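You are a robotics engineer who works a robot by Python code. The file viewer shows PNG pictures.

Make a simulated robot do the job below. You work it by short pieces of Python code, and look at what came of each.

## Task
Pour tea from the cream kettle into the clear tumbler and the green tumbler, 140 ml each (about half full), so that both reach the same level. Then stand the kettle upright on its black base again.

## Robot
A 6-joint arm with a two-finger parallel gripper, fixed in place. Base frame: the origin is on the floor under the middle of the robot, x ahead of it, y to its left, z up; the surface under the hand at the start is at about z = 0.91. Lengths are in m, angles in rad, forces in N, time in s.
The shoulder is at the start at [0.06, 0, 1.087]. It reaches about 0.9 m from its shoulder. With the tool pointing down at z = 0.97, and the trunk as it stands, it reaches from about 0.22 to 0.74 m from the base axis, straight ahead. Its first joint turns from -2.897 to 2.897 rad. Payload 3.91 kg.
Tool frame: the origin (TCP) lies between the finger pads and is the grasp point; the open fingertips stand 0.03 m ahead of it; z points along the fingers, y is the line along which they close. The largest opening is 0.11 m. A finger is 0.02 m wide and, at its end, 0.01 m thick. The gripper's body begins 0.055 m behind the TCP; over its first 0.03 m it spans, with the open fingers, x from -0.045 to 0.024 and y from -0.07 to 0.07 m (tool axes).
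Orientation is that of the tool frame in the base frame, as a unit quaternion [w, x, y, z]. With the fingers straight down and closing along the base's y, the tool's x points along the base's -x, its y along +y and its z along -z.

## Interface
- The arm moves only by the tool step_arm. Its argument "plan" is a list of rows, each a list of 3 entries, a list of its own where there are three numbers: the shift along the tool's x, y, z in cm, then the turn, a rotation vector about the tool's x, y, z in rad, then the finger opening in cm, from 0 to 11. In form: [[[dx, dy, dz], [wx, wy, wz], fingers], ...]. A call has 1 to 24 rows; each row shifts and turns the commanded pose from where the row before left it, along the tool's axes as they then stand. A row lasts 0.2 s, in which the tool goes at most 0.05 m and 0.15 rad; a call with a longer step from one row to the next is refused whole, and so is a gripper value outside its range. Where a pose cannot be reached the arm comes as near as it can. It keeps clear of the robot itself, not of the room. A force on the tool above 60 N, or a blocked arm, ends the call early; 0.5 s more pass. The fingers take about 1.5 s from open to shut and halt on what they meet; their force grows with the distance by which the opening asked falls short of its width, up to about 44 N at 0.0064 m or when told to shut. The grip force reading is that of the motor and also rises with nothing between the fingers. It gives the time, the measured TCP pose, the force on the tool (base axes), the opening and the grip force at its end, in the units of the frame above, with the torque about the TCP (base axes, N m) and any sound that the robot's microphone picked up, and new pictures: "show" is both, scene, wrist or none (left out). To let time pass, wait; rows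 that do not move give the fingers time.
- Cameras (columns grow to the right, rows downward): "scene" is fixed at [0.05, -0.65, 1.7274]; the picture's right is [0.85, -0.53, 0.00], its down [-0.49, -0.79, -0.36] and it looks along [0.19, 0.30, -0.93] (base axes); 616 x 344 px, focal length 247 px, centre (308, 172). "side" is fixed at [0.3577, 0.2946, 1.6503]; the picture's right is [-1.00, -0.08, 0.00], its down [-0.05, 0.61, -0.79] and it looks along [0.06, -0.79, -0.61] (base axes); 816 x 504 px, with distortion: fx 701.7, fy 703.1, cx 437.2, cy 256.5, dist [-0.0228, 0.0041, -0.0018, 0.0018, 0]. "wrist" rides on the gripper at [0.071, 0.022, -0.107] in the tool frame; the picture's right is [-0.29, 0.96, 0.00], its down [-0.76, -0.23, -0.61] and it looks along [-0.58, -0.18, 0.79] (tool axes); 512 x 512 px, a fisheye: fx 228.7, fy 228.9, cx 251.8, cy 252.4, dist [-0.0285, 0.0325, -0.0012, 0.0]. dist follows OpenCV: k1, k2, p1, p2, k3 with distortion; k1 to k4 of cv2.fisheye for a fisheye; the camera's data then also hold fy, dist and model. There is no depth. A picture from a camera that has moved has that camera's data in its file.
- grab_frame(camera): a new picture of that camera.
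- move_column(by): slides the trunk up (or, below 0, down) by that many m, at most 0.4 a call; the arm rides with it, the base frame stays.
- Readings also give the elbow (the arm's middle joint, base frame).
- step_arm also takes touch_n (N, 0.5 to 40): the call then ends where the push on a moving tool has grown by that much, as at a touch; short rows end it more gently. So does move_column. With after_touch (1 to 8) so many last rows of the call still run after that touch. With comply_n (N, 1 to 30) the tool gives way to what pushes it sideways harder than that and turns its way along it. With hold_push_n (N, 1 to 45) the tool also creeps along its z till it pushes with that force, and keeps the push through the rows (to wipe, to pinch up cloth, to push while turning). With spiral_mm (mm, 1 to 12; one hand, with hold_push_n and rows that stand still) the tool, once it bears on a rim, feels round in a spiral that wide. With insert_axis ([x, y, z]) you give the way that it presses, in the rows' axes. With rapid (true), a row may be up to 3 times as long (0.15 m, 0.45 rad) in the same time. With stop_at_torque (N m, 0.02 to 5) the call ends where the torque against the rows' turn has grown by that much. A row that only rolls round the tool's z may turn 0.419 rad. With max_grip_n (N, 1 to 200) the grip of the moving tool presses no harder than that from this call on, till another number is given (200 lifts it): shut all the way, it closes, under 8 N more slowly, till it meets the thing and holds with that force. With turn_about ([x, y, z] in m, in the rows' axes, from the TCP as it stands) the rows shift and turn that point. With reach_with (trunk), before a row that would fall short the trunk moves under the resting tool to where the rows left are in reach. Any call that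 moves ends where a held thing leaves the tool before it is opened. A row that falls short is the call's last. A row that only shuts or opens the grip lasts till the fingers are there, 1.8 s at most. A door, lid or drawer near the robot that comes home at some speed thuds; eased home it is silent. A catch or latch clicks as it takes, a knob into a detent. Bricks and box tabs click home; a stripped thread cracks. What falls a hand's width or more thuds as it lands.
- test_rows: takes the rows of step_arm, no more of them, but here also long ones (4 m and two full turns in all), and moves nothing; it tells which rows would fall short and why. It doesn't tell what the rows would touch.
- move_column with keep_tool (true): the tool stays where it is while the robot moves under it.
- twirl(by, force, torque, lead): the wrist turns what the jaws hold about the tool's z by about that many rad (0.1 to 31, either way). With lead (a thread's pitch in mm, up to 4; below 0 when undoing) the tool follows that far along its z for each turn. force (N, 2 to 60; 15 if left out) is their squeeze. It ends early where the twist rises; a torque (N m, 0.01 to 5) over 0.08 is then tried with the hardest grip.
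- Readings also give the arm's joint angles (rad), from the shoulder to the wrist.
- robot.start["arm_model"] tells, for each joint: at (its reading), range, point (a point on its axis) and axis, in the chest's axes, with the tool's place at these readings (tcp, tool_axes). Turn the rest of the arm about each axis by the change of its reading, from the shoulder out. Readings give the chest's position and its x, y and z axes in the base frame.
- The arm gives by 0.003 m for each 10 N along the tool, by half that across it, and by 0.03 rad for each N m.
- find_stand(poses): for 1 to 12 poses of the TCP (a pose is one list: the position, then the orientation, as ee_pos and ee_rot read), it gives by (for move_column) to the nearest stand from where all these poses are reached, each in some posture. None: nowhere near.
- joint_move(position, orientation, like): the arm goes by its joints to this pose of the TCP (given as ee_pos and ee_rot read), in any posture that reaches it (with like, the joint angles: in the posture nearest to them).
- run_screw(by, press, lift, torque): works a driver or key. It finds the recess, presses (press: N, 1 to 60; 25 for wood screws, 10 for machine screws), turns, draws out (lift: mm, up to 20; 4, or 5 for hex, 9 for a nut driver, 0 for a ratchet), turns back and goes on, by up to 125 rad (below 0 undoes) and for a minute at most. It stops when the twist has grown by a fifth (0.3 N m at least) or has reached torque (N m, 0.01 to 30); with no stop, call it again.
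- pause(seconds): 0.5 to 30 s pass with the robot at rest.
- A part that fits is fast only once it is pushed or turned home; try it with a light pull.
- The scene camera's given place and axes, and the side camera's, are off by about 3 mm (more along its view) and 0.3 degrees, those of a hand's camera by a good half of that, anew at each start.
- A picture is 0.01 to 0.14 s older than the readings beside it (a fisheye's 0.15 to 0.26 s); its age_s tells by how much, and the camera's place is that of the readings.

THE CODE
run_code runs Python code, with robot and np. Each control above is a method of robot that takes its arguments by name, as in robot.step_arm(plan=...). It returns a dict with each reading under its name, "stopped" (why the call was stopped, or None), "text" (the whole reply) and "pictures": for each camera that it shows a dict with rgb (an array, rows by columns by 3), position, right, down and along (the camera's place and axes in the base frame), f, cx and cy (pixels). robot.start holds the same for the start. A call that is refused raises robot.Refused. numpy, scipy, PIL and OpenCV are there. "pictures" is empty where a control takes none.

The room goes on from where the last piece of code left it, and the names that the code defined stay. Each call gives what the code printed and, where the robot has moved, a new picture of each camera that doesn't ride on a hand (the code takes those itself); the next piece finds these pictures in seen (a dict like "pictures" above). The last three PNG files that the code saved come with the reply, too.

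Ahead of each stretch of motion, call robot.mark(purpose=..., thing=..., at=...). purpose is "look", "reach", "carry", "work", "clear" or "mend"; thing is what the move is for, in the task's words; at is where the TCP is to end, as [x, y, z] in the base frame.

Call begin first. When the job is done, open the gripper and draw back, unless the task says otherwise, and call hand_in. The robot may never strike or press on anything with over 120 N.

Request:
begin()

```text
The code runs in /workdir/runs/start0.
clock: 0.0
ee_pos: [0.339, -0.2884, 1.2199]
ee_rot: [0.0, 0.001, 1.0, -0.001]
ft_force: [-0.8, -0.1, 0.6]
wrist_torque: [-0.02, 0.01, 0.03]
grip_width: 0.1101
finger_force: 0.0
joint angles: [0.801, 0.258, 0.0, 1.285, 0.0, 1.599, -0.799]
elbow: [0.1042, -0.0444, 1.4468]
trunk travel left (down, up): [-0.527, 0.063]
chest position: [0.0001, 0.0011, 1.0869]
chest axes: [[1.0, -0.0002, -0.0002], [0.0002, 1.0, 0.0001], [0.0002, -0.0001, 1.0]]
at 0 s; pictures: scene, side
```

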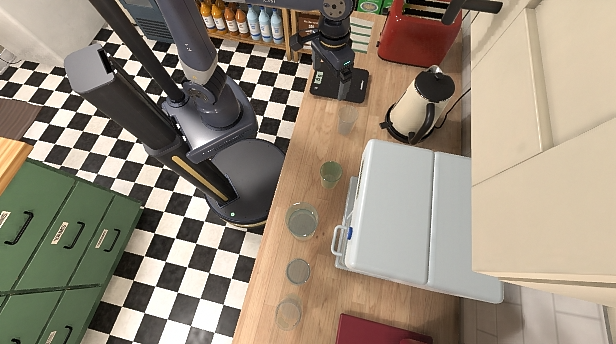

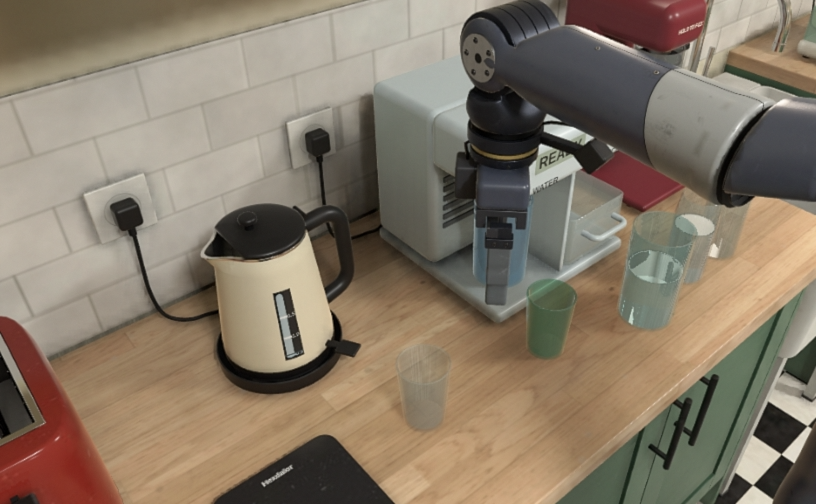

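```python
import numpy as np, cv2
from PIL import Image
s=robot.start
print(s.keys())
for k,v in s.items():
    if k!='pictures': print(k,v)
for k,p in s['pictures'].items():
    print(k,{a:b for a,b in p.items() if a!='rgb'})
w=robot.grab_frame(camera='wrist')
print(w.keys(), w['text'])
W0=w['pictures']['wrist']
print({a:b for a,b in W0.items() if a!='rgb'})
def save(rgb,name,box=None,sc=2):
    im=Image.fromarray(np.asarray(rgb).astype(np.uint8))
    if box: im=im.crop(box)
    im=im.resize((int(im.width*sc),int(im.height*sc)),Image.BICUBIC)
    im.save(name)
S0=s['pictures']['scene'];D0=s['pictures']['side']
save(S0['rgb'],'scene.png',sc=3);save(D0['rgb'],'side.png',sc=2);save(W0['rgb'],'wrist.png',sc=2)
```

```text
dict_keys(['stopped', 'text', 'clock', 'ee_pos', 'ee_rot', 'ft_force', 'wrist_torque', 'grip_width', 'finger_force', 'joint angles', 'elbow', 'trunk travel left (down, up)', 'chest position', 'chest axes', 'pictures', 'arm_model'])
stopped None
text clock: 0.0
ee_pos: [0.339, -0.2884, 1.2199]
ee_rot: [0.0, 0.001, 1.0, -0.001]
ft_force: [-0.8, -0.1, 0.6]
wrist_torque: [-0.02, 0.01, 0.03]
grip_width: 0.1101
finger_force: 0.0
joint angles: [0.801, 0.258, 0.0, 1.285, 0.0, 1.599, -0.799]
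elbow: [0.1042, -0.0444, 1.4468]
trunk travel left (down, up): [-0.527, 0.063]
chest position: [0.0001, 0.0011, 1.0869]
chest axes: [[1.0, -0.0002, -0.0002], [0.0002, 1.0, 0.0001], [0.0002, -0.0001, 1.0]]
clock 0.0
ee_pos [0.339, -0.2884, 1.2199]
ee_rot [0.0, 0.001, 1.0, -0.001]
ft_force [-0.8, -0.1, 0.6]
wrist_torque [-0.02, 0.01, 0.03]
grip_width 0.1101
finger_force 0.0
joint angles [0.801, 0.258, 0.0, 1.285, 0.0, 1.599, -0.799]
elbow [0.1042, -0.0444, 1.4468]
trunk travel left (down, up) [-0.527, 0.063]
chest position [0.0001, 0.0011, 1.0869]
chest axes [[1.0, -0.0002, -0.0002], [0.0002, 1.0, 0.0001], [0.0002, -0.0001, 1.0]]
arm_model {'at': [0.80076, 0.25883, 0.0, 1.28404, 0.0, 1.59855, -0.79919], 'range': [[-2.86234, 2.86234], [-1.46608, 2.05949], [0.0, 0.0], [0.03491, 2.6529], [-2.86234, 2.86234], [-2.00713, 2.00713], [-3.00197, 3.00197]], 'point': [[0.0598, 0.0001, -0.1655], [0.0597, 0.0001, 0.0002], [0.0792, -0.0199, 0.1057], [0.1043, -0.0459, 0.3597], [0.1797, -0.1236, 0.3328], [0.3388, -0.2876, 0.3392], [0.3388, -0.2876, 0.2692]], 'axis': [[0.0002, -0.0001, -1.0], [0.7178, 0.6962, 0.0001], [0.0, 0.0, 0.0], [0.7178, 0.6962, 0.0001], [0.6959, -0.7175, 0.0282], [0.7178, 0.6962, 0.0], [0.0004, -0.0003, -1.0]], 'slides': [False, False, False, False, False, False, False], 'tcp': [0.3388, -0.2877, 0.1342], 'tool_axes': [[-1.0, 0.0014, -0.0004], [0.0014, 1.0, -0.0003], [0.0004, -0.0003, -1.0]]}
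scene {'position': array([ 0.05  , -0.65  ,  1.7274]), 'right': array([ 0.8489, -0.5285,  0.    ]), 'down': array([-0.4938, -0.7933, -0.3562]), 'along': array([ 0.1883,  0.3024, -0.9344]), 'f': 247.2, 'cx': 308.0, 'cy': 172.0, 'age_s': 0.077}
wrist {'position': array([ 0.2673, -0.2658,  1.3275]), 'right': array([2.923e-01, 9.564e-01, 1.000e-04]), 'down': array([ 0.7594, -0.2321,  0.6078]), 'along': array([ 0.5813, -0.1775, -0.7941]), 'f': 228.7, 'cx': 251.8, 'cy': 252.4, 'fy': 228.9, 'dist': array([-0.0285,  0.0325, -0.0012,  0.    ]), 'model': 'fisheye', 'age_s': 0.175}
side {'position': array([0.3577, 0.2946, 1.6503]), 'right': array([-0.997 , -0.0771,  0.    ]), 'down': array([-0.0474,  0.6126, -0.789 ]), 'along': array([ 0.0608, -0.7866, -0.6144]), 'f': 701.7, 'cx': 437.2, 'cy': 256.5, 'fy': 703.1, 'dist': array([-0.0228,  0.0041, -0.0018,  0.0018,  0.    ]), 'model': 'radial', 'age_s': 0.082}
dict_keys(['stopped', 'text', 'taken', 'pictures']) taken
{'position': array([ 0.2673, -0.2658,  1.3275]), 'right': array([2.923e-01, 9.564e-01, 1.000e-04]), 'down': array([ 0.7594, -0.2321,  0.6078]), 'along': array([ 0.5813, -0.1775, -0.7941]), 'f': 228.7, 'cx': 251.8, 'cy': 252.4, 'fy': 228.9, 'dist': array([-0.0285,  0.0325, -0.0012,  0.    ]), 'model': 'fisheye', 'age_s': 0.175}
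at 0 s; pictures: scene.png, side.png, wrist.png
```

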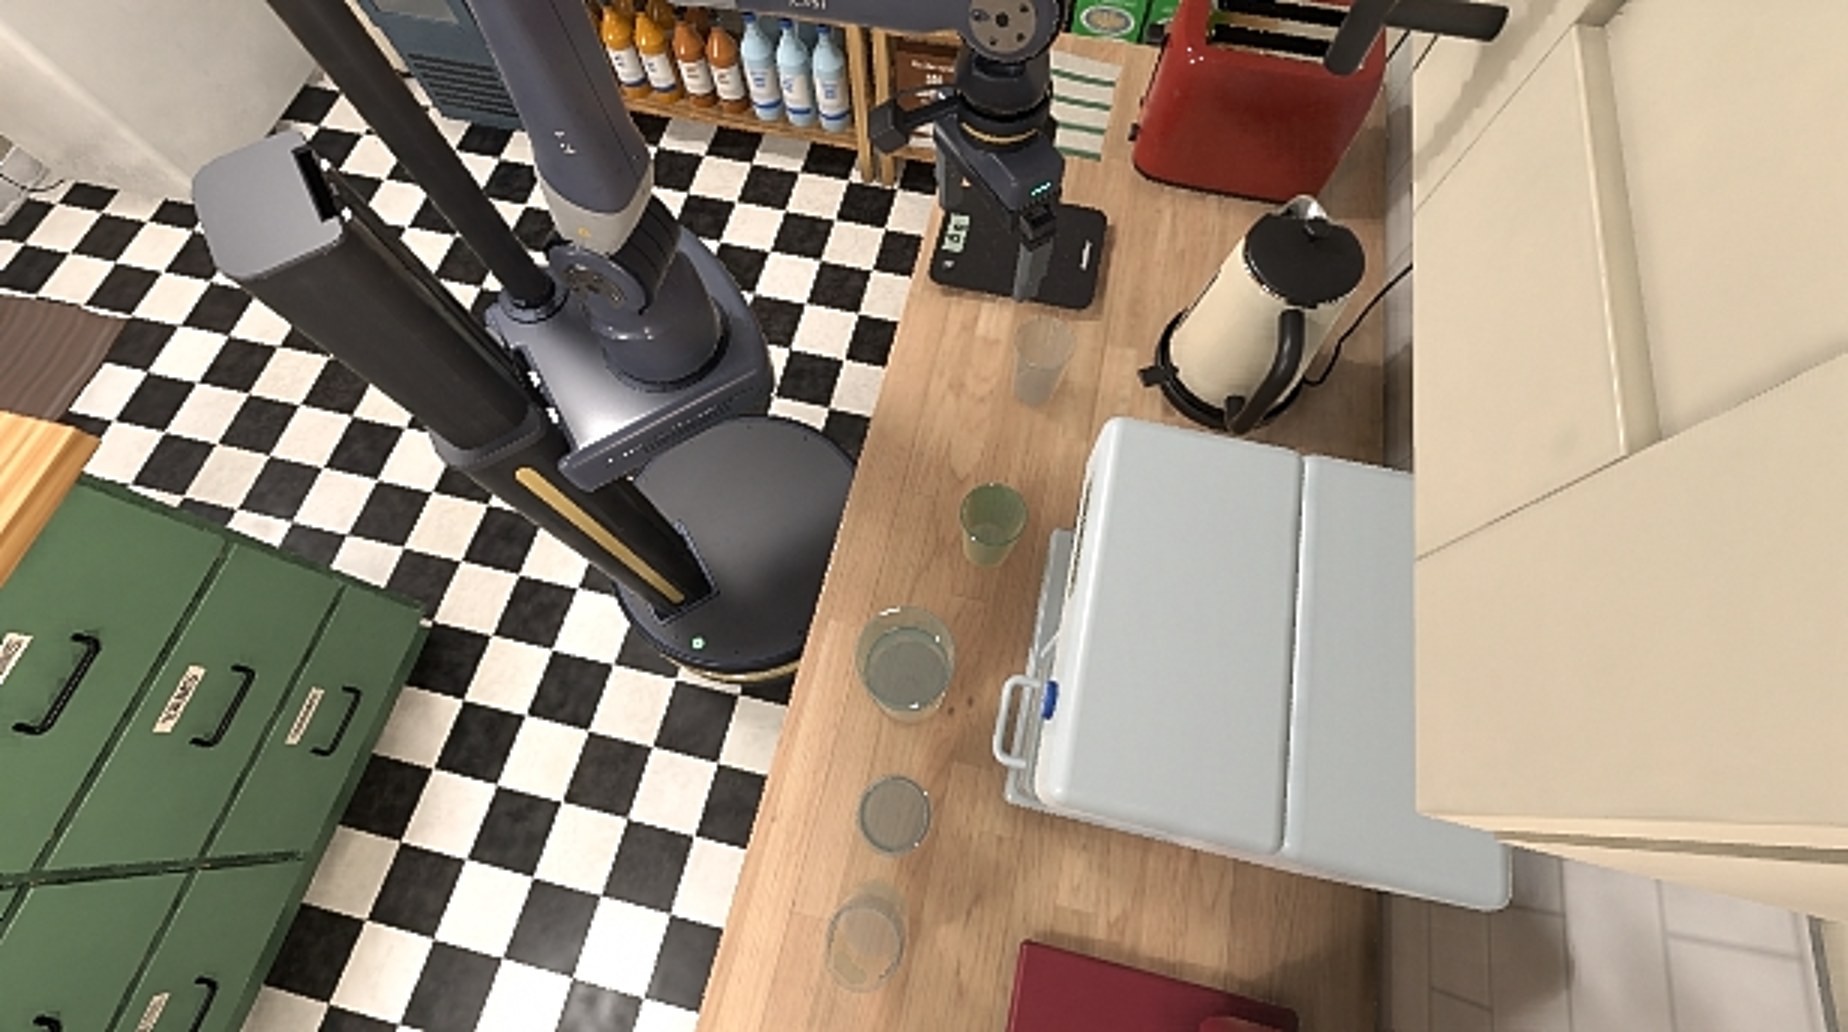

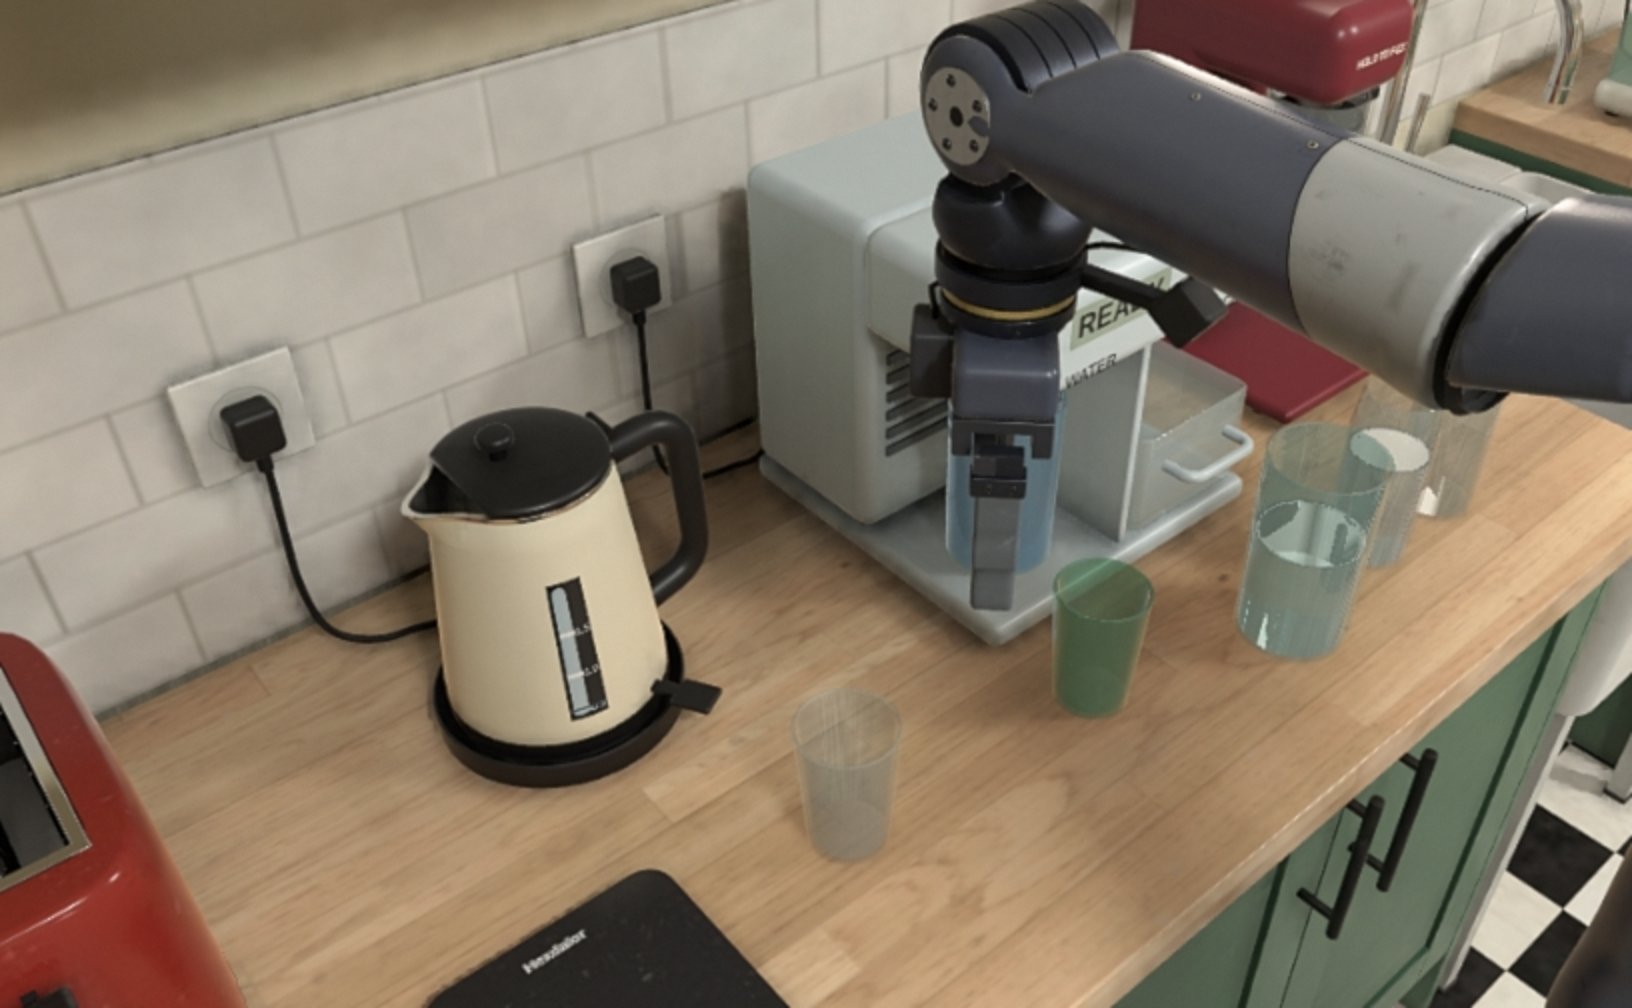

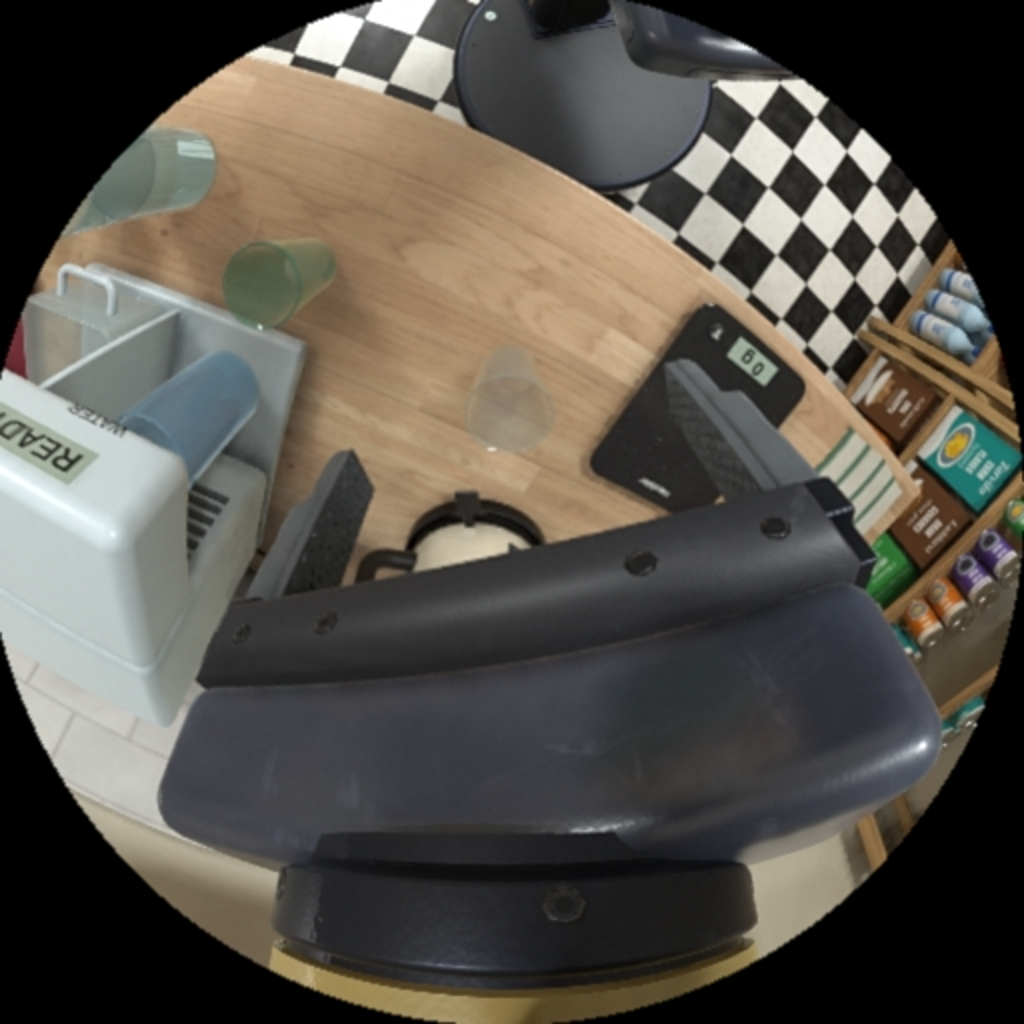

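```python
from scipy.spatial.transform import Rotation as Rot
from scipy.optimize import least_squares
def avg(cam,n=8):
    ps=[robot.grab_frame(camera=cam)['pictures'][cam] for i in range(n)]
    p=dict(ps[-1]); p['rgb']=np.mean([q['rgb'].astype(float) for q in ps],0); p['std']=np.std([q['rgb'].astype(float) for q in ps],0).mean()
    return p
def proj(c,P):
    P=np.atleast_2d(np.asarray(P,float))-c['position']
    X=P@c['right'];Y=P@c['down'];Z=P@c['along']
    m=c.get('model');fy=c.get('fy',c['f'])
    if m=='fisheye':
        r=np.hypot(X,Y)+1e-12;th=np.arctan2(r,Z);k=c['dist']
        td=th*(1+k[0]*th**2+k[1]*th**4+k[2]*th**6+k[3]*th**8)
        x=X/r*td;y=Y/r*td
    else:
        x=X/Z;y=Y/Z
        if m=='radial':
            k1,k2,p1,p2,k3=c['dist'];r2=x*x+y*y;f=1+k1*r2+k2*r2**2+k3*r2**3
            x,y=x*f+2*p1*x*y+p2*(r2+2*x*x),y*f+p1*(r2+2*y*y)+2*p2*x*y
    return np.c_[c['f']*x+c['cx'],fy*y+c['cy']]
def ray(c,uv):
    uv=np.atleast_2d(np.asarray(uv,float));m=c.get('model')
    K=np.array([[c['f'],0,c['cx']],[0,c.get('fy',c['f']),c['cy']],[0,0,1.]])
    if m=='fisheye':
        x=(uv[:,0]-c['cx'])/c['f'];y=(uv[:,1]-c['cy'])/c['fy'];td=np.hypot(x,y)+1e-12;th=td.copy();k=c['dist']
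        for i in range(20):
            th-= (th*(1+k[0]*th**2+k[1]*th**4+k[2]*th**6+k[3]*th**8)-td)/(1+3*k[0]*th**2+5*k[1]*th**4+7*k[2]*th**6)
        d=np.c_[x/td*np.sin(th),y/td*np.sin(th),np.cos(th)]
    else:
        n=cv2.undistortPoints(uv.reshape(-1,1,2),K,np.array(c['dist']) if m=='radial' else None).reshape(-1,2)
        d=np.c_[n,np.ones(len(n))]
    d=d@np.array([c['right'],c['down'],c['along']])
    return d/np.linalg.norm(d,axis=1)[:,None]
def onz(c,uv,z):
    d=ray(c,uv);t=(z-c['position'][2])/d[:,2]
    return (c['position']+d*t[:,None]).squeeze()
def tri(*obs):
    A=np.zeros((3,3));b=np.zeros(3)
    for c,uv in obs:
        d=ray(c,uv)[0];M=np.eye(3)-np.outer(d,d);A+=M;b+=M@c['position']
    P=np.linalg.solve(A,b)
    return P,[np.round(proj(c,P)[0]-uv,1) for c,uv in obs]
def zoom(c,box,sc,name,lines=None,grid=10,gam=1.0):
    x0,y0,x1,y1=box
    a=np.clip(c['rgb'],0,255)[y0:y1,x0:x1].astype(np.float32)
    a=255*(a/255)**gam
    im=cv2.resize(a,None,fx=sc,fy=sc,interpolation=cv2.INTER_CUBIC).clip(0,255).astype(np.uint8).copy()
    T=lambda p:(np.asarray(p)-[x0,y0]+0.5)*sc-0.5
    if grid:
        for x in range(-(-x0//grid)*grid,x1,grid):
            X=int(T([x,y0])[0]);cv2.line(im,(X,0),(X,8),(255,255,0),1);cv2.putText(im,str(x),(X-12,20),0,0.38,(255,255,0),1)
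            for y in range(-(-y0//grid)*grid,y1,grid):
                cv2.circle(im,tuple(np.round(T([x,y])).astype(int).tolist()),1,(0,255,255),-1)
        for y in range(-(-y0//grid)*grid,y1,grid):
            Y=int(T([x0,y])[1]);cv2.line(im,(0,Y),(8,Y),(255,255,0),1);cv2.putText(im,str(y),(10,Y+4),0,0.38,(255,255,0),1)
    for L in lines or []:
        q=T(proj(c,L));cv2.polylines(im,[np.round(q*16).astype(np.int32)],False,(255,0,0),1,cv2.LINE_AA,4)
    Image.fromarray(im).save(name)
np.set_printoptions(precision=4,suppress=True,linewidth=160)
S0=avg('scene');D0=avg('side');W0=avg('wrist');print(S0['std'],D0['std'],W0['std'])
zoom(D0,(185,185,385,405),5,'a.png',gam=0.7)
zoom(S0,(370,55,470,155),10,'b.png',gam=0.7)
zoom(W0,(90,100,300,310),5,'c.png',gam=0.8)
```

```text
0.7045129698950356 0.6906841692956965 3.1761344325336505
at 0 s; pictures: a.png, b.png, c.png
```

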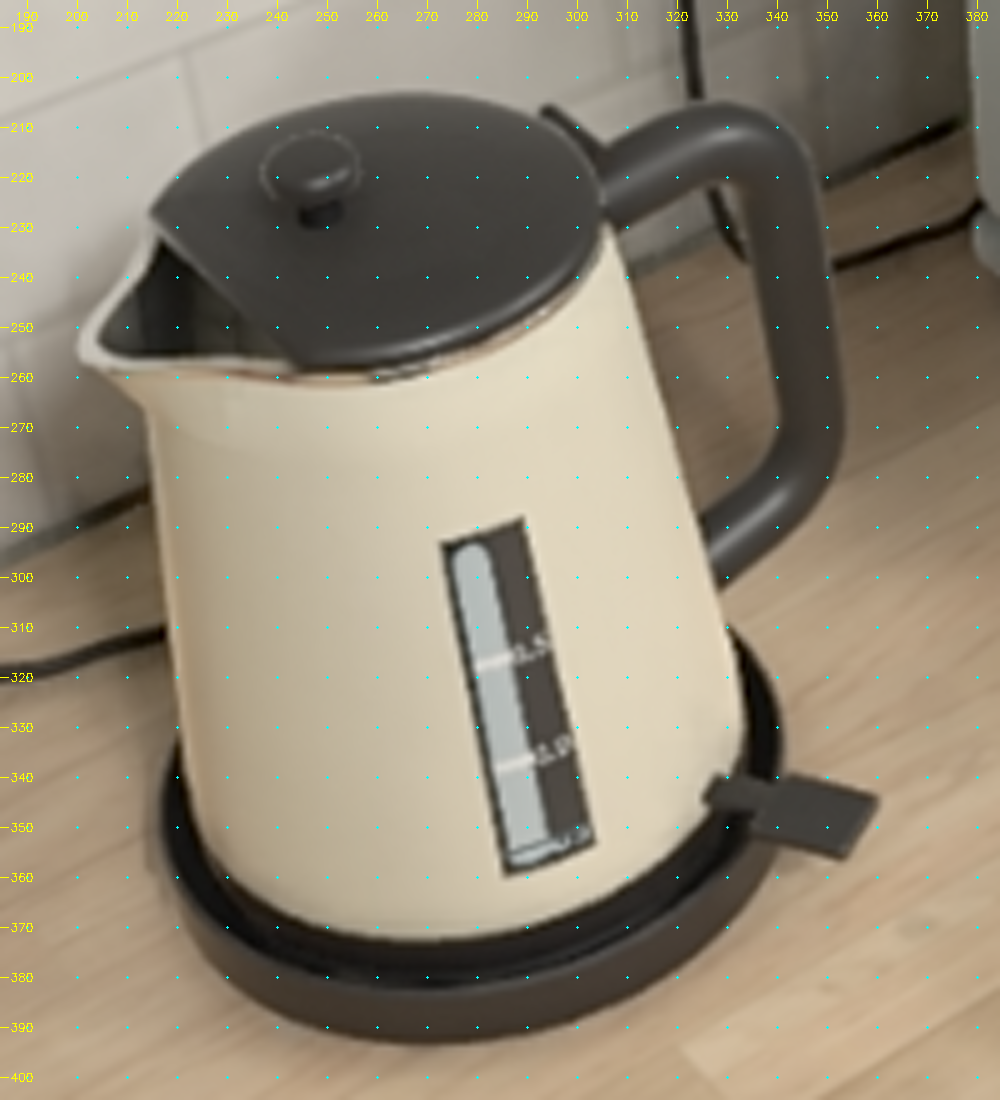

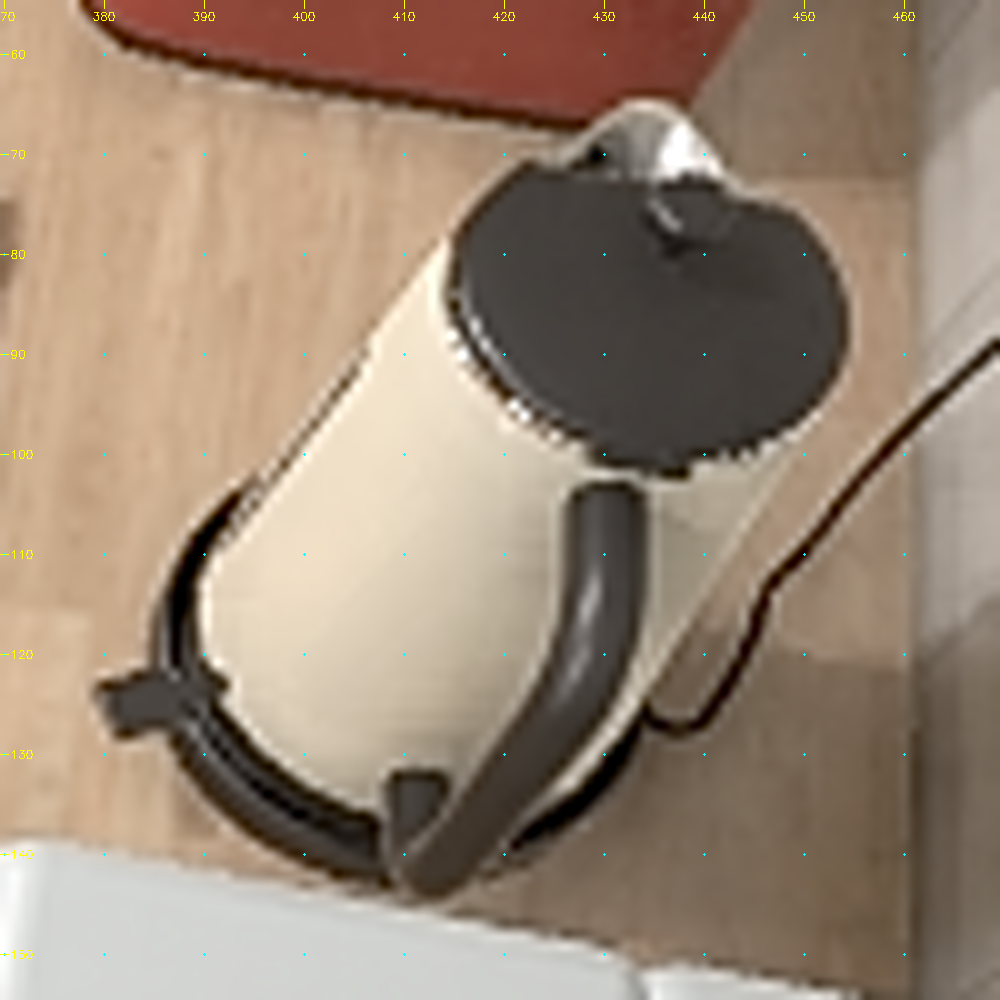

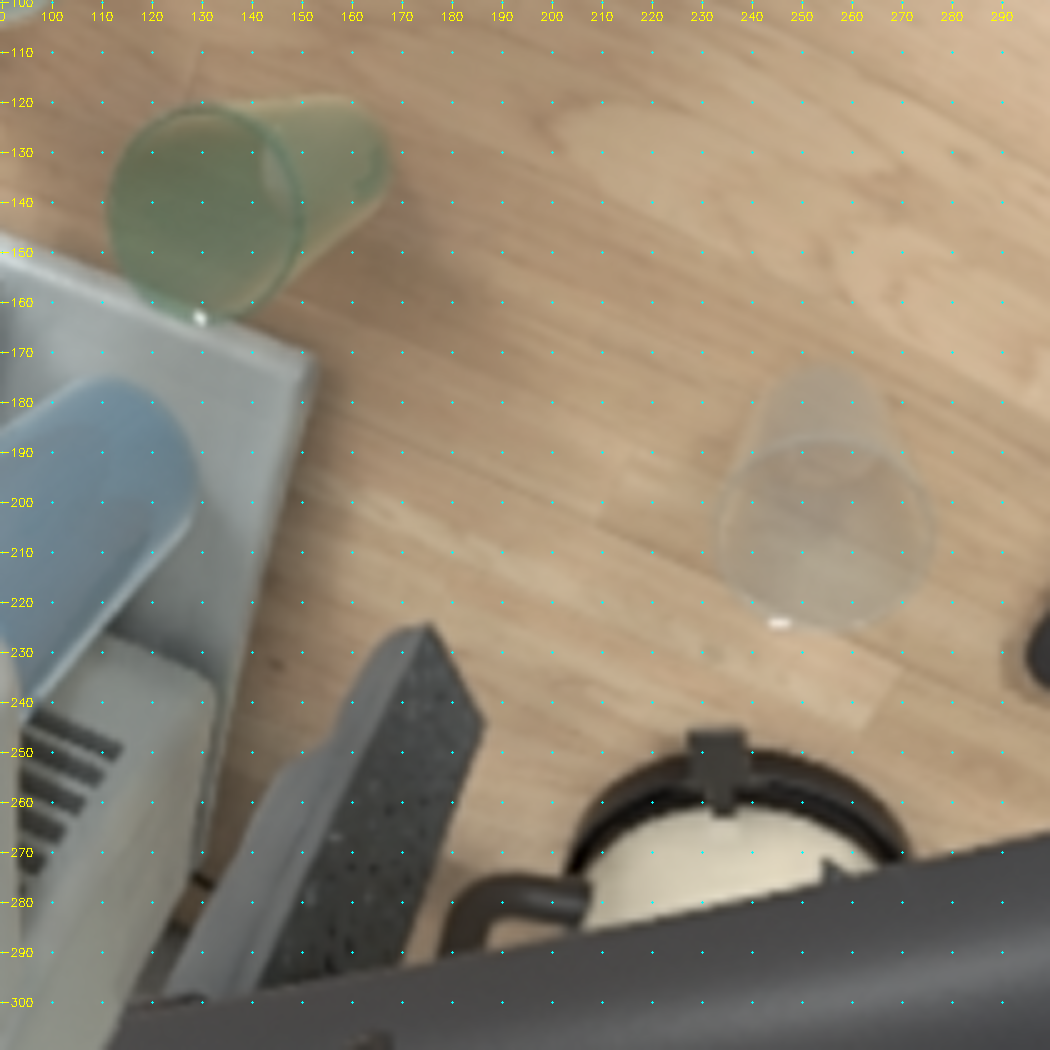

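```python
for n,o in dict(knob=[(D0,(246.8,218)),(S0,(439,75.5))],
 spout=[(D0,(201,256)),(S0,(434.3,64.6))],
 htop=[(D0,(306,222)),(S0,(430.3,104.5))],
 hcorner=[(D0,(335,215)),(S0,(428,121))],
 hbot=[(D0,(345,279)),(S0,(412.5,140.5))],
 sw1=[(D0,(360.5,344)),(S0,(381,128.5)),(W0,(227,245.5))],
 sw2=[(D0,(354,356.5)),(S0,(379,123)),(W0,(238.5,245))],
 green=[(D0,(552,295)),(S0,(331,171)),(W0,(130.5,142.5))],
 clear=[(D0,(423.5,364)),(S0,(347.5,114)),(W0,(255,206))],
 dispcorner=[(D0,(499,320)),(W0,(153,171))],
 ).items():
    print(n,*tri(*o))
zoom(D0,(385,270,595,440),6,'a.png',gam=1)
zoom(S0,(305,95,380,200),10,'b.png',gam=1)
zoom(D0,(360,40,660,340),4,'c.png',gam=1,grid=20)
```

```text
knob [ 0.653  -0.4085  1.1487] [array([-0.7, -0.6]), array([-0.4,  0.3])]
spout [ 0.6987 -0.3579  1.1234] [array([0.3, 0.2]), array([ 0.1, -0.1])]
htop [ 0.5945 -0.4602  1.1105] [array([-1.4, -1.2]), array([-0.8,  0.5])]
hcorner [ 0.5623 -0.4966  1.0975] [array([-0.6, -0.5]), array([-0.4,  0.2])]
hbot [ 0.5591 -0.4986  0.9815] [array([-1.3, -0.9]), array([-0.7,  0.3])]
sw1 [ 0.5177 -0.3951  0.9481] [array([1. , 0.9]), array([-0.4,  0.5]), array([0.3, 1.8])]
sw2 [ 0.5245 -0.3724  0.947 ] [array([0.1, 0.4]), array([-0.9,  0.7]), array([0.3, 1.9])]
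green [ 0.2549 -0.4513  1.0087] [array([0.4, 0.5]), array([-0.9,  0.1]), array([-0.3,  2.3])]
clear [ 0.4202 -0.3079  1.0076] [array([1. , 1.1]), array([-0.5,  0.2]), array([-0.3,  2.2])]
dispcorner [ 0.3218 -0.4774  0.9312] [array([2.1, 1. ]), array([0.1, 1.7])]
at 0 s; pictures: a.png, b.png, c.png
```

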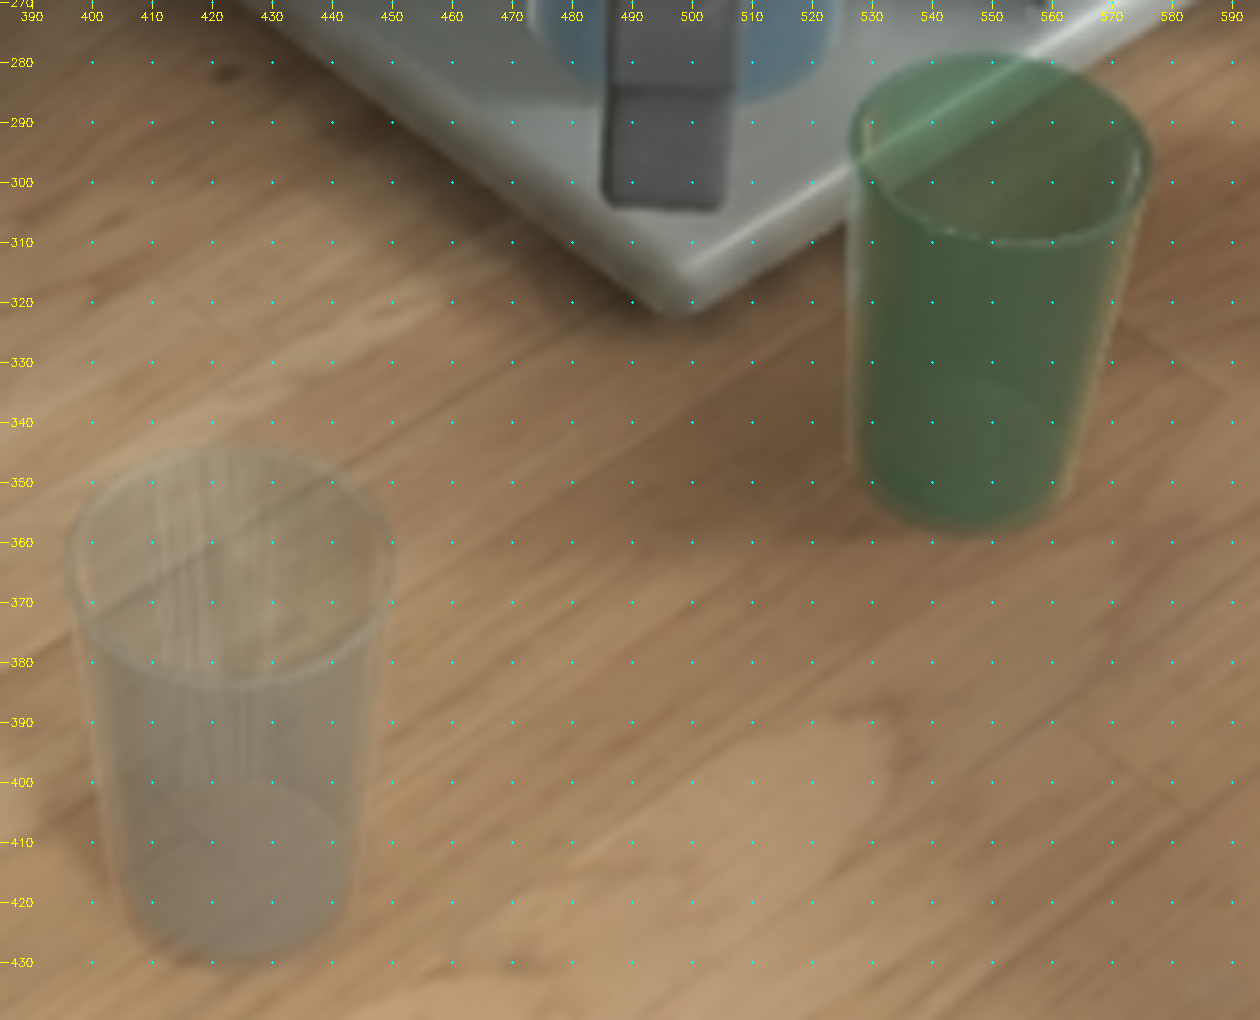

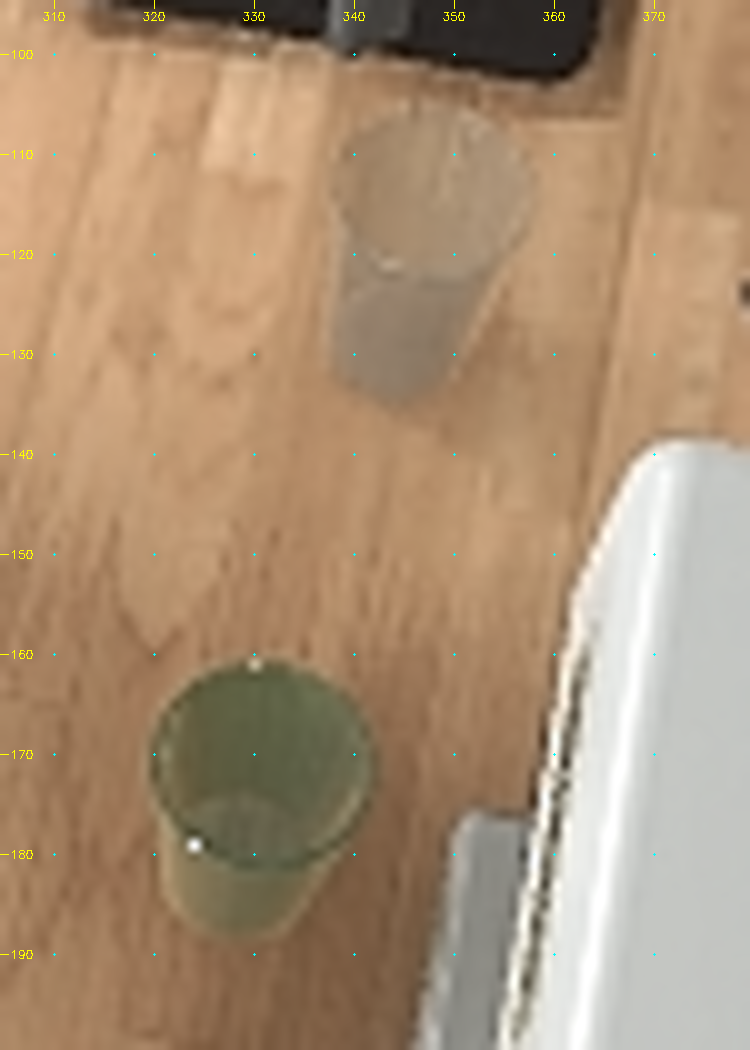

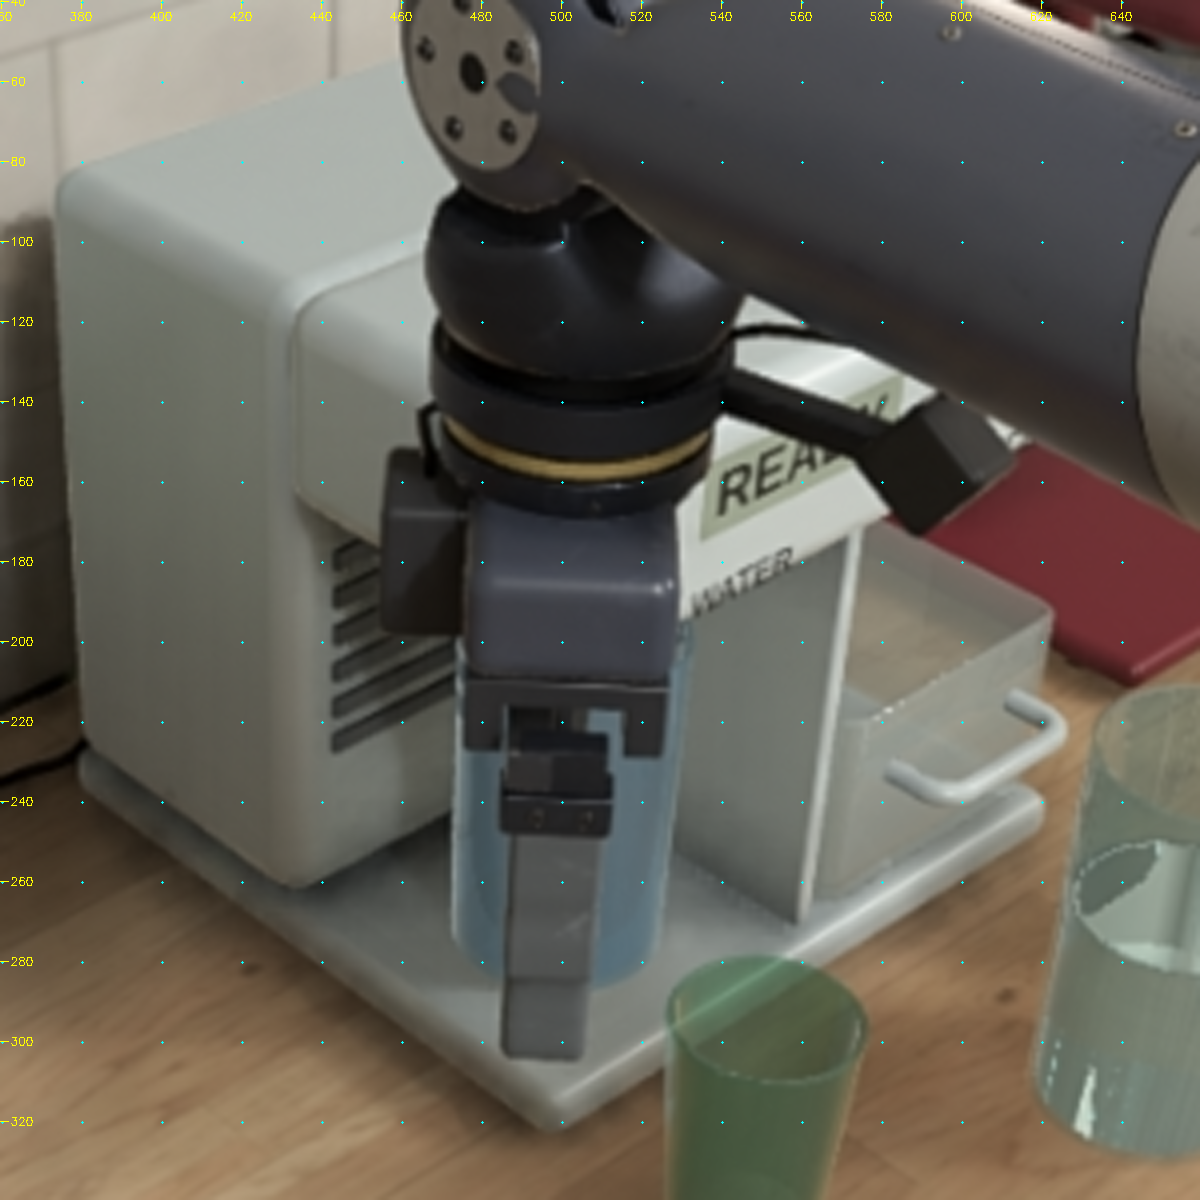

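```python
for n,o in dict(
 knot1=[(D0,(422.5,282)),(W0,(144.5,232))],
 knot2=[(D0,(611,288.5)),(S0,(322.5,233))],
 scalecorner=[(D0,(326,434.5)),(S0,(362.5,101.5)),(W0,(295,231))],
 seam=[(D0,(436,113)),(S0,(434.5,152.5)),(W0,(76,337))],
 traycorner=[(D0,(499,314)),(S0,(351,176.5)),(W0,(151,173))],
 ).items():
    print(n,*tri(*o))
zoom(S0,(325,125,525,315),5,'a.png',gam=1.2)
zoom(W0,(0,100,200,420),4,'b.png',gam=1,grid=20)
```

```text
knot1 [ 0.4486 -0.5898  0.9018] [array([1.1, 1.4]), array([-0.3,  1.2])]
knot2 [ 0.1432 -0.5897  0.9107] [array([0.2, 0.1]), array([ 0.1, -0. ])]
scalecorner [ 0.5412 -0.2539  0.9256] [array([0.5, 1.1]), array([-1.1,  0.8]), array([0. , 2.9])]
seam [ 0.4312 -0.5946  1.2052] [array([-2.1,  1.8]), array([-0.3, -0.3]), array([-2.6,  0.1])]
traycorner [ 0.3235 -0.4837  0.9356] [array([1.1, 1.9]), array([-0.6, -0.1]), array([-1.1,  2.5])]
at 0 s; pictures: a.png, b.png
```

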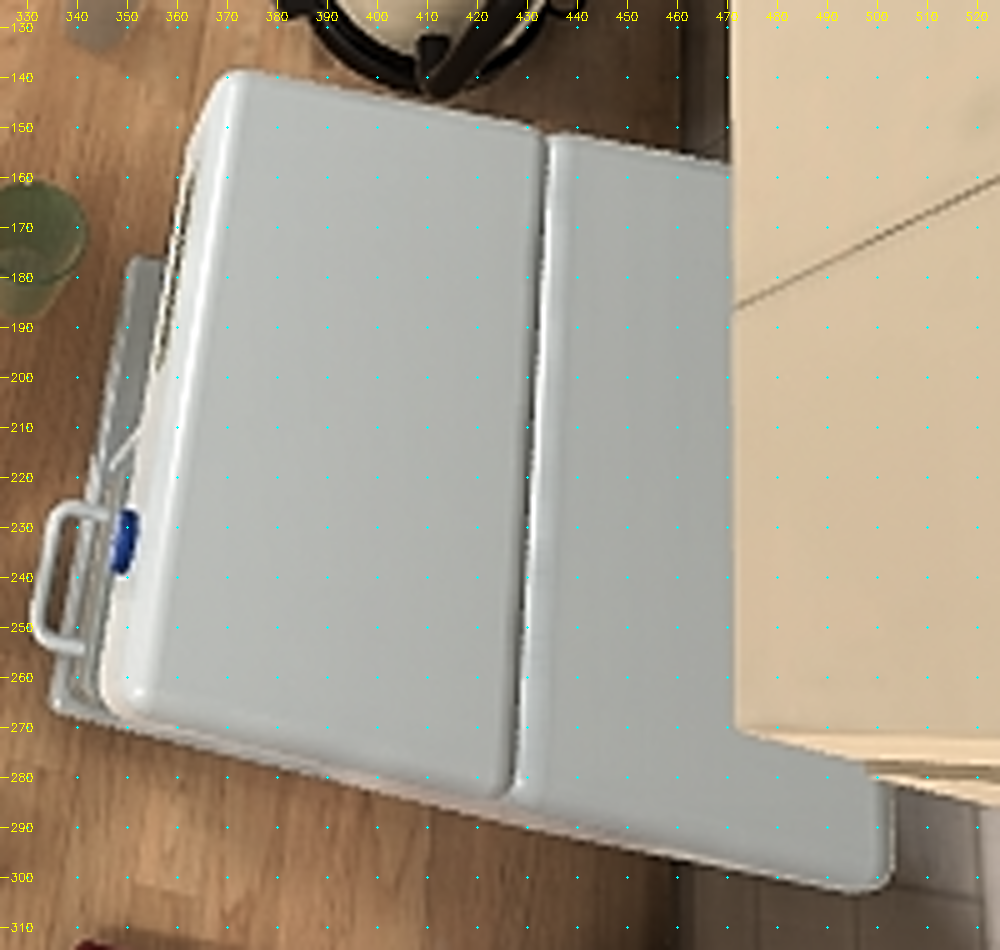

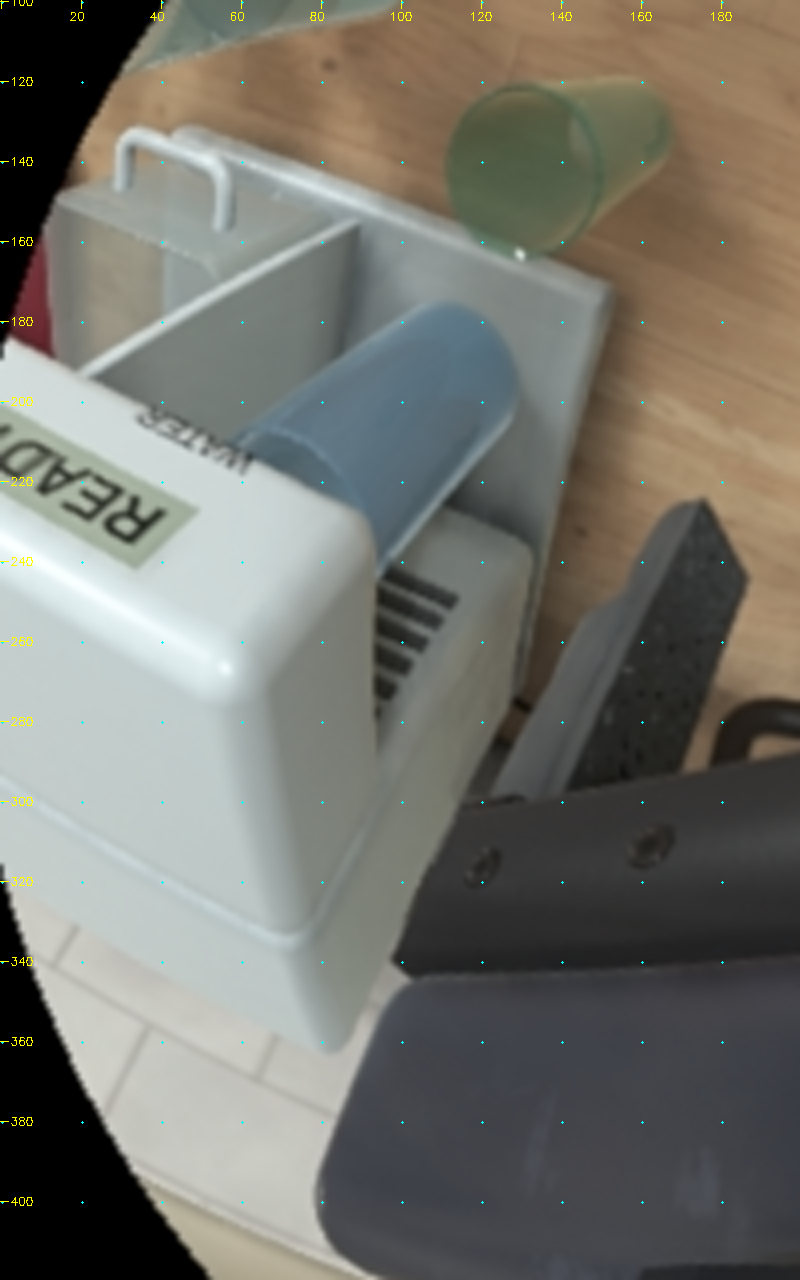

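```python
def plane(c,a,b):
    d=ray(c,[a,b]);n=np.cross(d[0],d[1]);n/=np.linalg.norm(n);return n,n@c['position']
def line(*pl):
    N=np.array([p[0] for p in pl]);b=np.array([p[1] for p in pl]);d=np.linalg.svd(N)[2][-1]
    P=np.linalg.lstsq(np.r_[N,[d]],np.r_[b,d@[0.55,-0.5,1.2]],rcond=None)[0];return P,d,N@P-b
print('cab',line(plane(S0,(471,20),(472,260)),plane(D0,(5,96),(360,3))))
print('cabW',line(plane(S0,(471,20),(472,260)),plane(W0,(36,392),(90,418))))
print('edge',line(plane(S0,(311,72),(232,340)),plane(D0,(560,498),(812,275))))
e=onz(S0,[(311,72),(232,340)],0.91);print(e,np.degrees(np.arctan2(*(e[0]-e[1])[[1,0]])))
e=onz(D0,[(52,358),(200,288)],0.91);print('wall',e)
e=onz(S0,[(461,70),(461,140),(459,330)],0.91);print('wall',e,np.degrees(np.arctan2(*(e[0]-e[2])[[1,0]])))
print('disp',onz(S0,[(369,138),(470,157),(347,268),(502,303)],1.208))
def circ(c,r,n=90):
    t=np.linspace(0,2*np.pi,n);return np.asarray(c)+r*np.c_[np.cos(t),np.sin(t),0*t]
def cres(c,uv,cen,r):
    P=np.atleast_2d(onz(c,uv,cen[2]));return (np.hypot(*(P-cen)[:,:2].T)-r)*1000
def z2p(box,sc,pts): return (np.array(pts,float)+0.5)/sc-0.5+box[:2]
bD=np.array((385,270,595,440));bS=np.array((305,95,380,200));bW=np.array((90,100,300,310))
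obs={'clear':[(D0,z2p(bD,6,[(66,560),(228,443),(397,558),(230,690),(110,475),(350,478),(350,652),(110,650)])),
 (S0,z2p(bS,10,[(330,190),(435,103),(538,190),(435,282)])),(W0,z2p(bW,5,[(718,535),(825,435),(937,530),(830,630)]))],
 'green':[(D0,z2p(bD,6,[(849,138),(985,52),(1153,160),(1030,248),(880,82),(1100,85),(900,212),(1120,225)])),
 (S0,z2p(bS,10,[(149,765),(262,659),(378,765),(265,872)])),(W0,z2p(bW,5,[(106,210),(198,104),(304,222),(210,326)]))]}
bot={'clear':z2p(bD,6,[(235,968),(150,940),(320,938),(122,890),(356,885)]),'green':z2p(bD,6,[(970,538),(885,510),(1045,515),(853,460)])}
fit={}
for k,o in obs.items():
    r=least_squares(lambda p:np.concatenate([cres(c,uv,p[:3],p[3]) for c,uv in o]),[0.3,-0.4,1.0,0.035]);print(k,r.x,np.round(r.fun,1))
    r2=least_squares(lambda p:np.concatenate([cres(c,uv,p[:3],p[3]) for c,uv in o[:2]]),r.x);print(' fixed only',r2.x)
    for zt in (0.905,0.91):
        r3=least_squares(lambda p:np.r_[cres(D0,o[0][1],p[:3],p[3]),cres(D0,bot[k],np.r_[p[:2],zt],p[4])],np.r_[r.x,0.025]);print(' side only',zt,r3.x,np.round(r3.fun,1))
    fit[k]=r3.x
```

```text
cab (array([ 0.5155, -0.4679,  1.395 ]), array([-0.7034, -0.7108, -0.0074]), array([ 0., -0.]))
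cabW (array([ 0.552 , -0.5054,  1.3085]), array([-0.6966, -0.7171, -0.0227]), array([ 0., -0.]))
edge (array([ 0.2501, -0.2127,  0.8767]), array([ 0.7062,  0.7075, -0.0265]), array([-0., -0.]))
[[ 0.462  -0.012   0.91  ]
 [-0.2337 -0.7016  0.91  ]] 44.74997075769288
wall [[ 0.9734 -0.3689  0.91  ]
 [ 0.8101 -0.5398  0.91  ]]
wall [[ 1.0024 -0.3359  0.91  ]
 [ 0.7656 -0.5782  0.91  ]
 [ 0.3252 -1.021   0.91  ]] 45.33529205124735
disp [[ 0.3232 -0.4851  1.208 ]
 [ 0.4908 -0.6476  1.208 ]
 [ 0.1132 -0.6931  1.208 ]
 [ 0.3241 -0.8964  1.208 ]]
clear [ 0.4211 -0.3083  1.0099  0.0348] [ 0.2  0.4 -1.2 -0.4  2.3 -0.3 -0.9 -0.3 -1.3  1.7  2.6  0.7 -1.5  3.3  0.3 -5.6]
 fixed only [ 0.4224 -0.3089  1.0101  0.0351]
 side only 0.905 [ 0.4225 -0.3135  1.0051  0.0351  0.0264] [-0.6 -0.4 -0.4  0.4  1.2 -0.2  0.2 -0.4  0.1  0.3 -0.3 -0.4  0.4]
 side only 0.91 [ 0.4221 -0.3094  1.0094  0.0348  0.0263] [-0.6 -0.4 -0.4  0.4  1.2 -0.2  0.2 -0.4  0.1  0.3 -0.3 -0.4  0.4]
green [ 0.2553 -0.4517  1.0104  0.035 ] [ 1.   0.  -1.2 -1.   0.8 -0.9 -0.5 -0.4 -1.1  0.6  2.3  0.5 -0.1  3.5  0.2 -3.8]
 fixed only [ 0.2564 -0.4523  1.0102  0.035 ]
 side only 0.905 [ 0.2557 -0.4557  1.0073  0.0349  0.0264] [ 0.4 -0.1 -0.  -0.3  0.1 -0.3 -0.6  0.8 -0.   0.1 -0.1  0. ]
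 side only 0.91 [ 0.2564 -0.4506  1.0116  0.0346  0.0263] [ 0.4 -0.1 -0.  -0.3  0.1 -0.3 -0.6  0.8 -0.   0.1 -0.1  0. ]
at 0 s; pictures: none, as the robot has not moved
```

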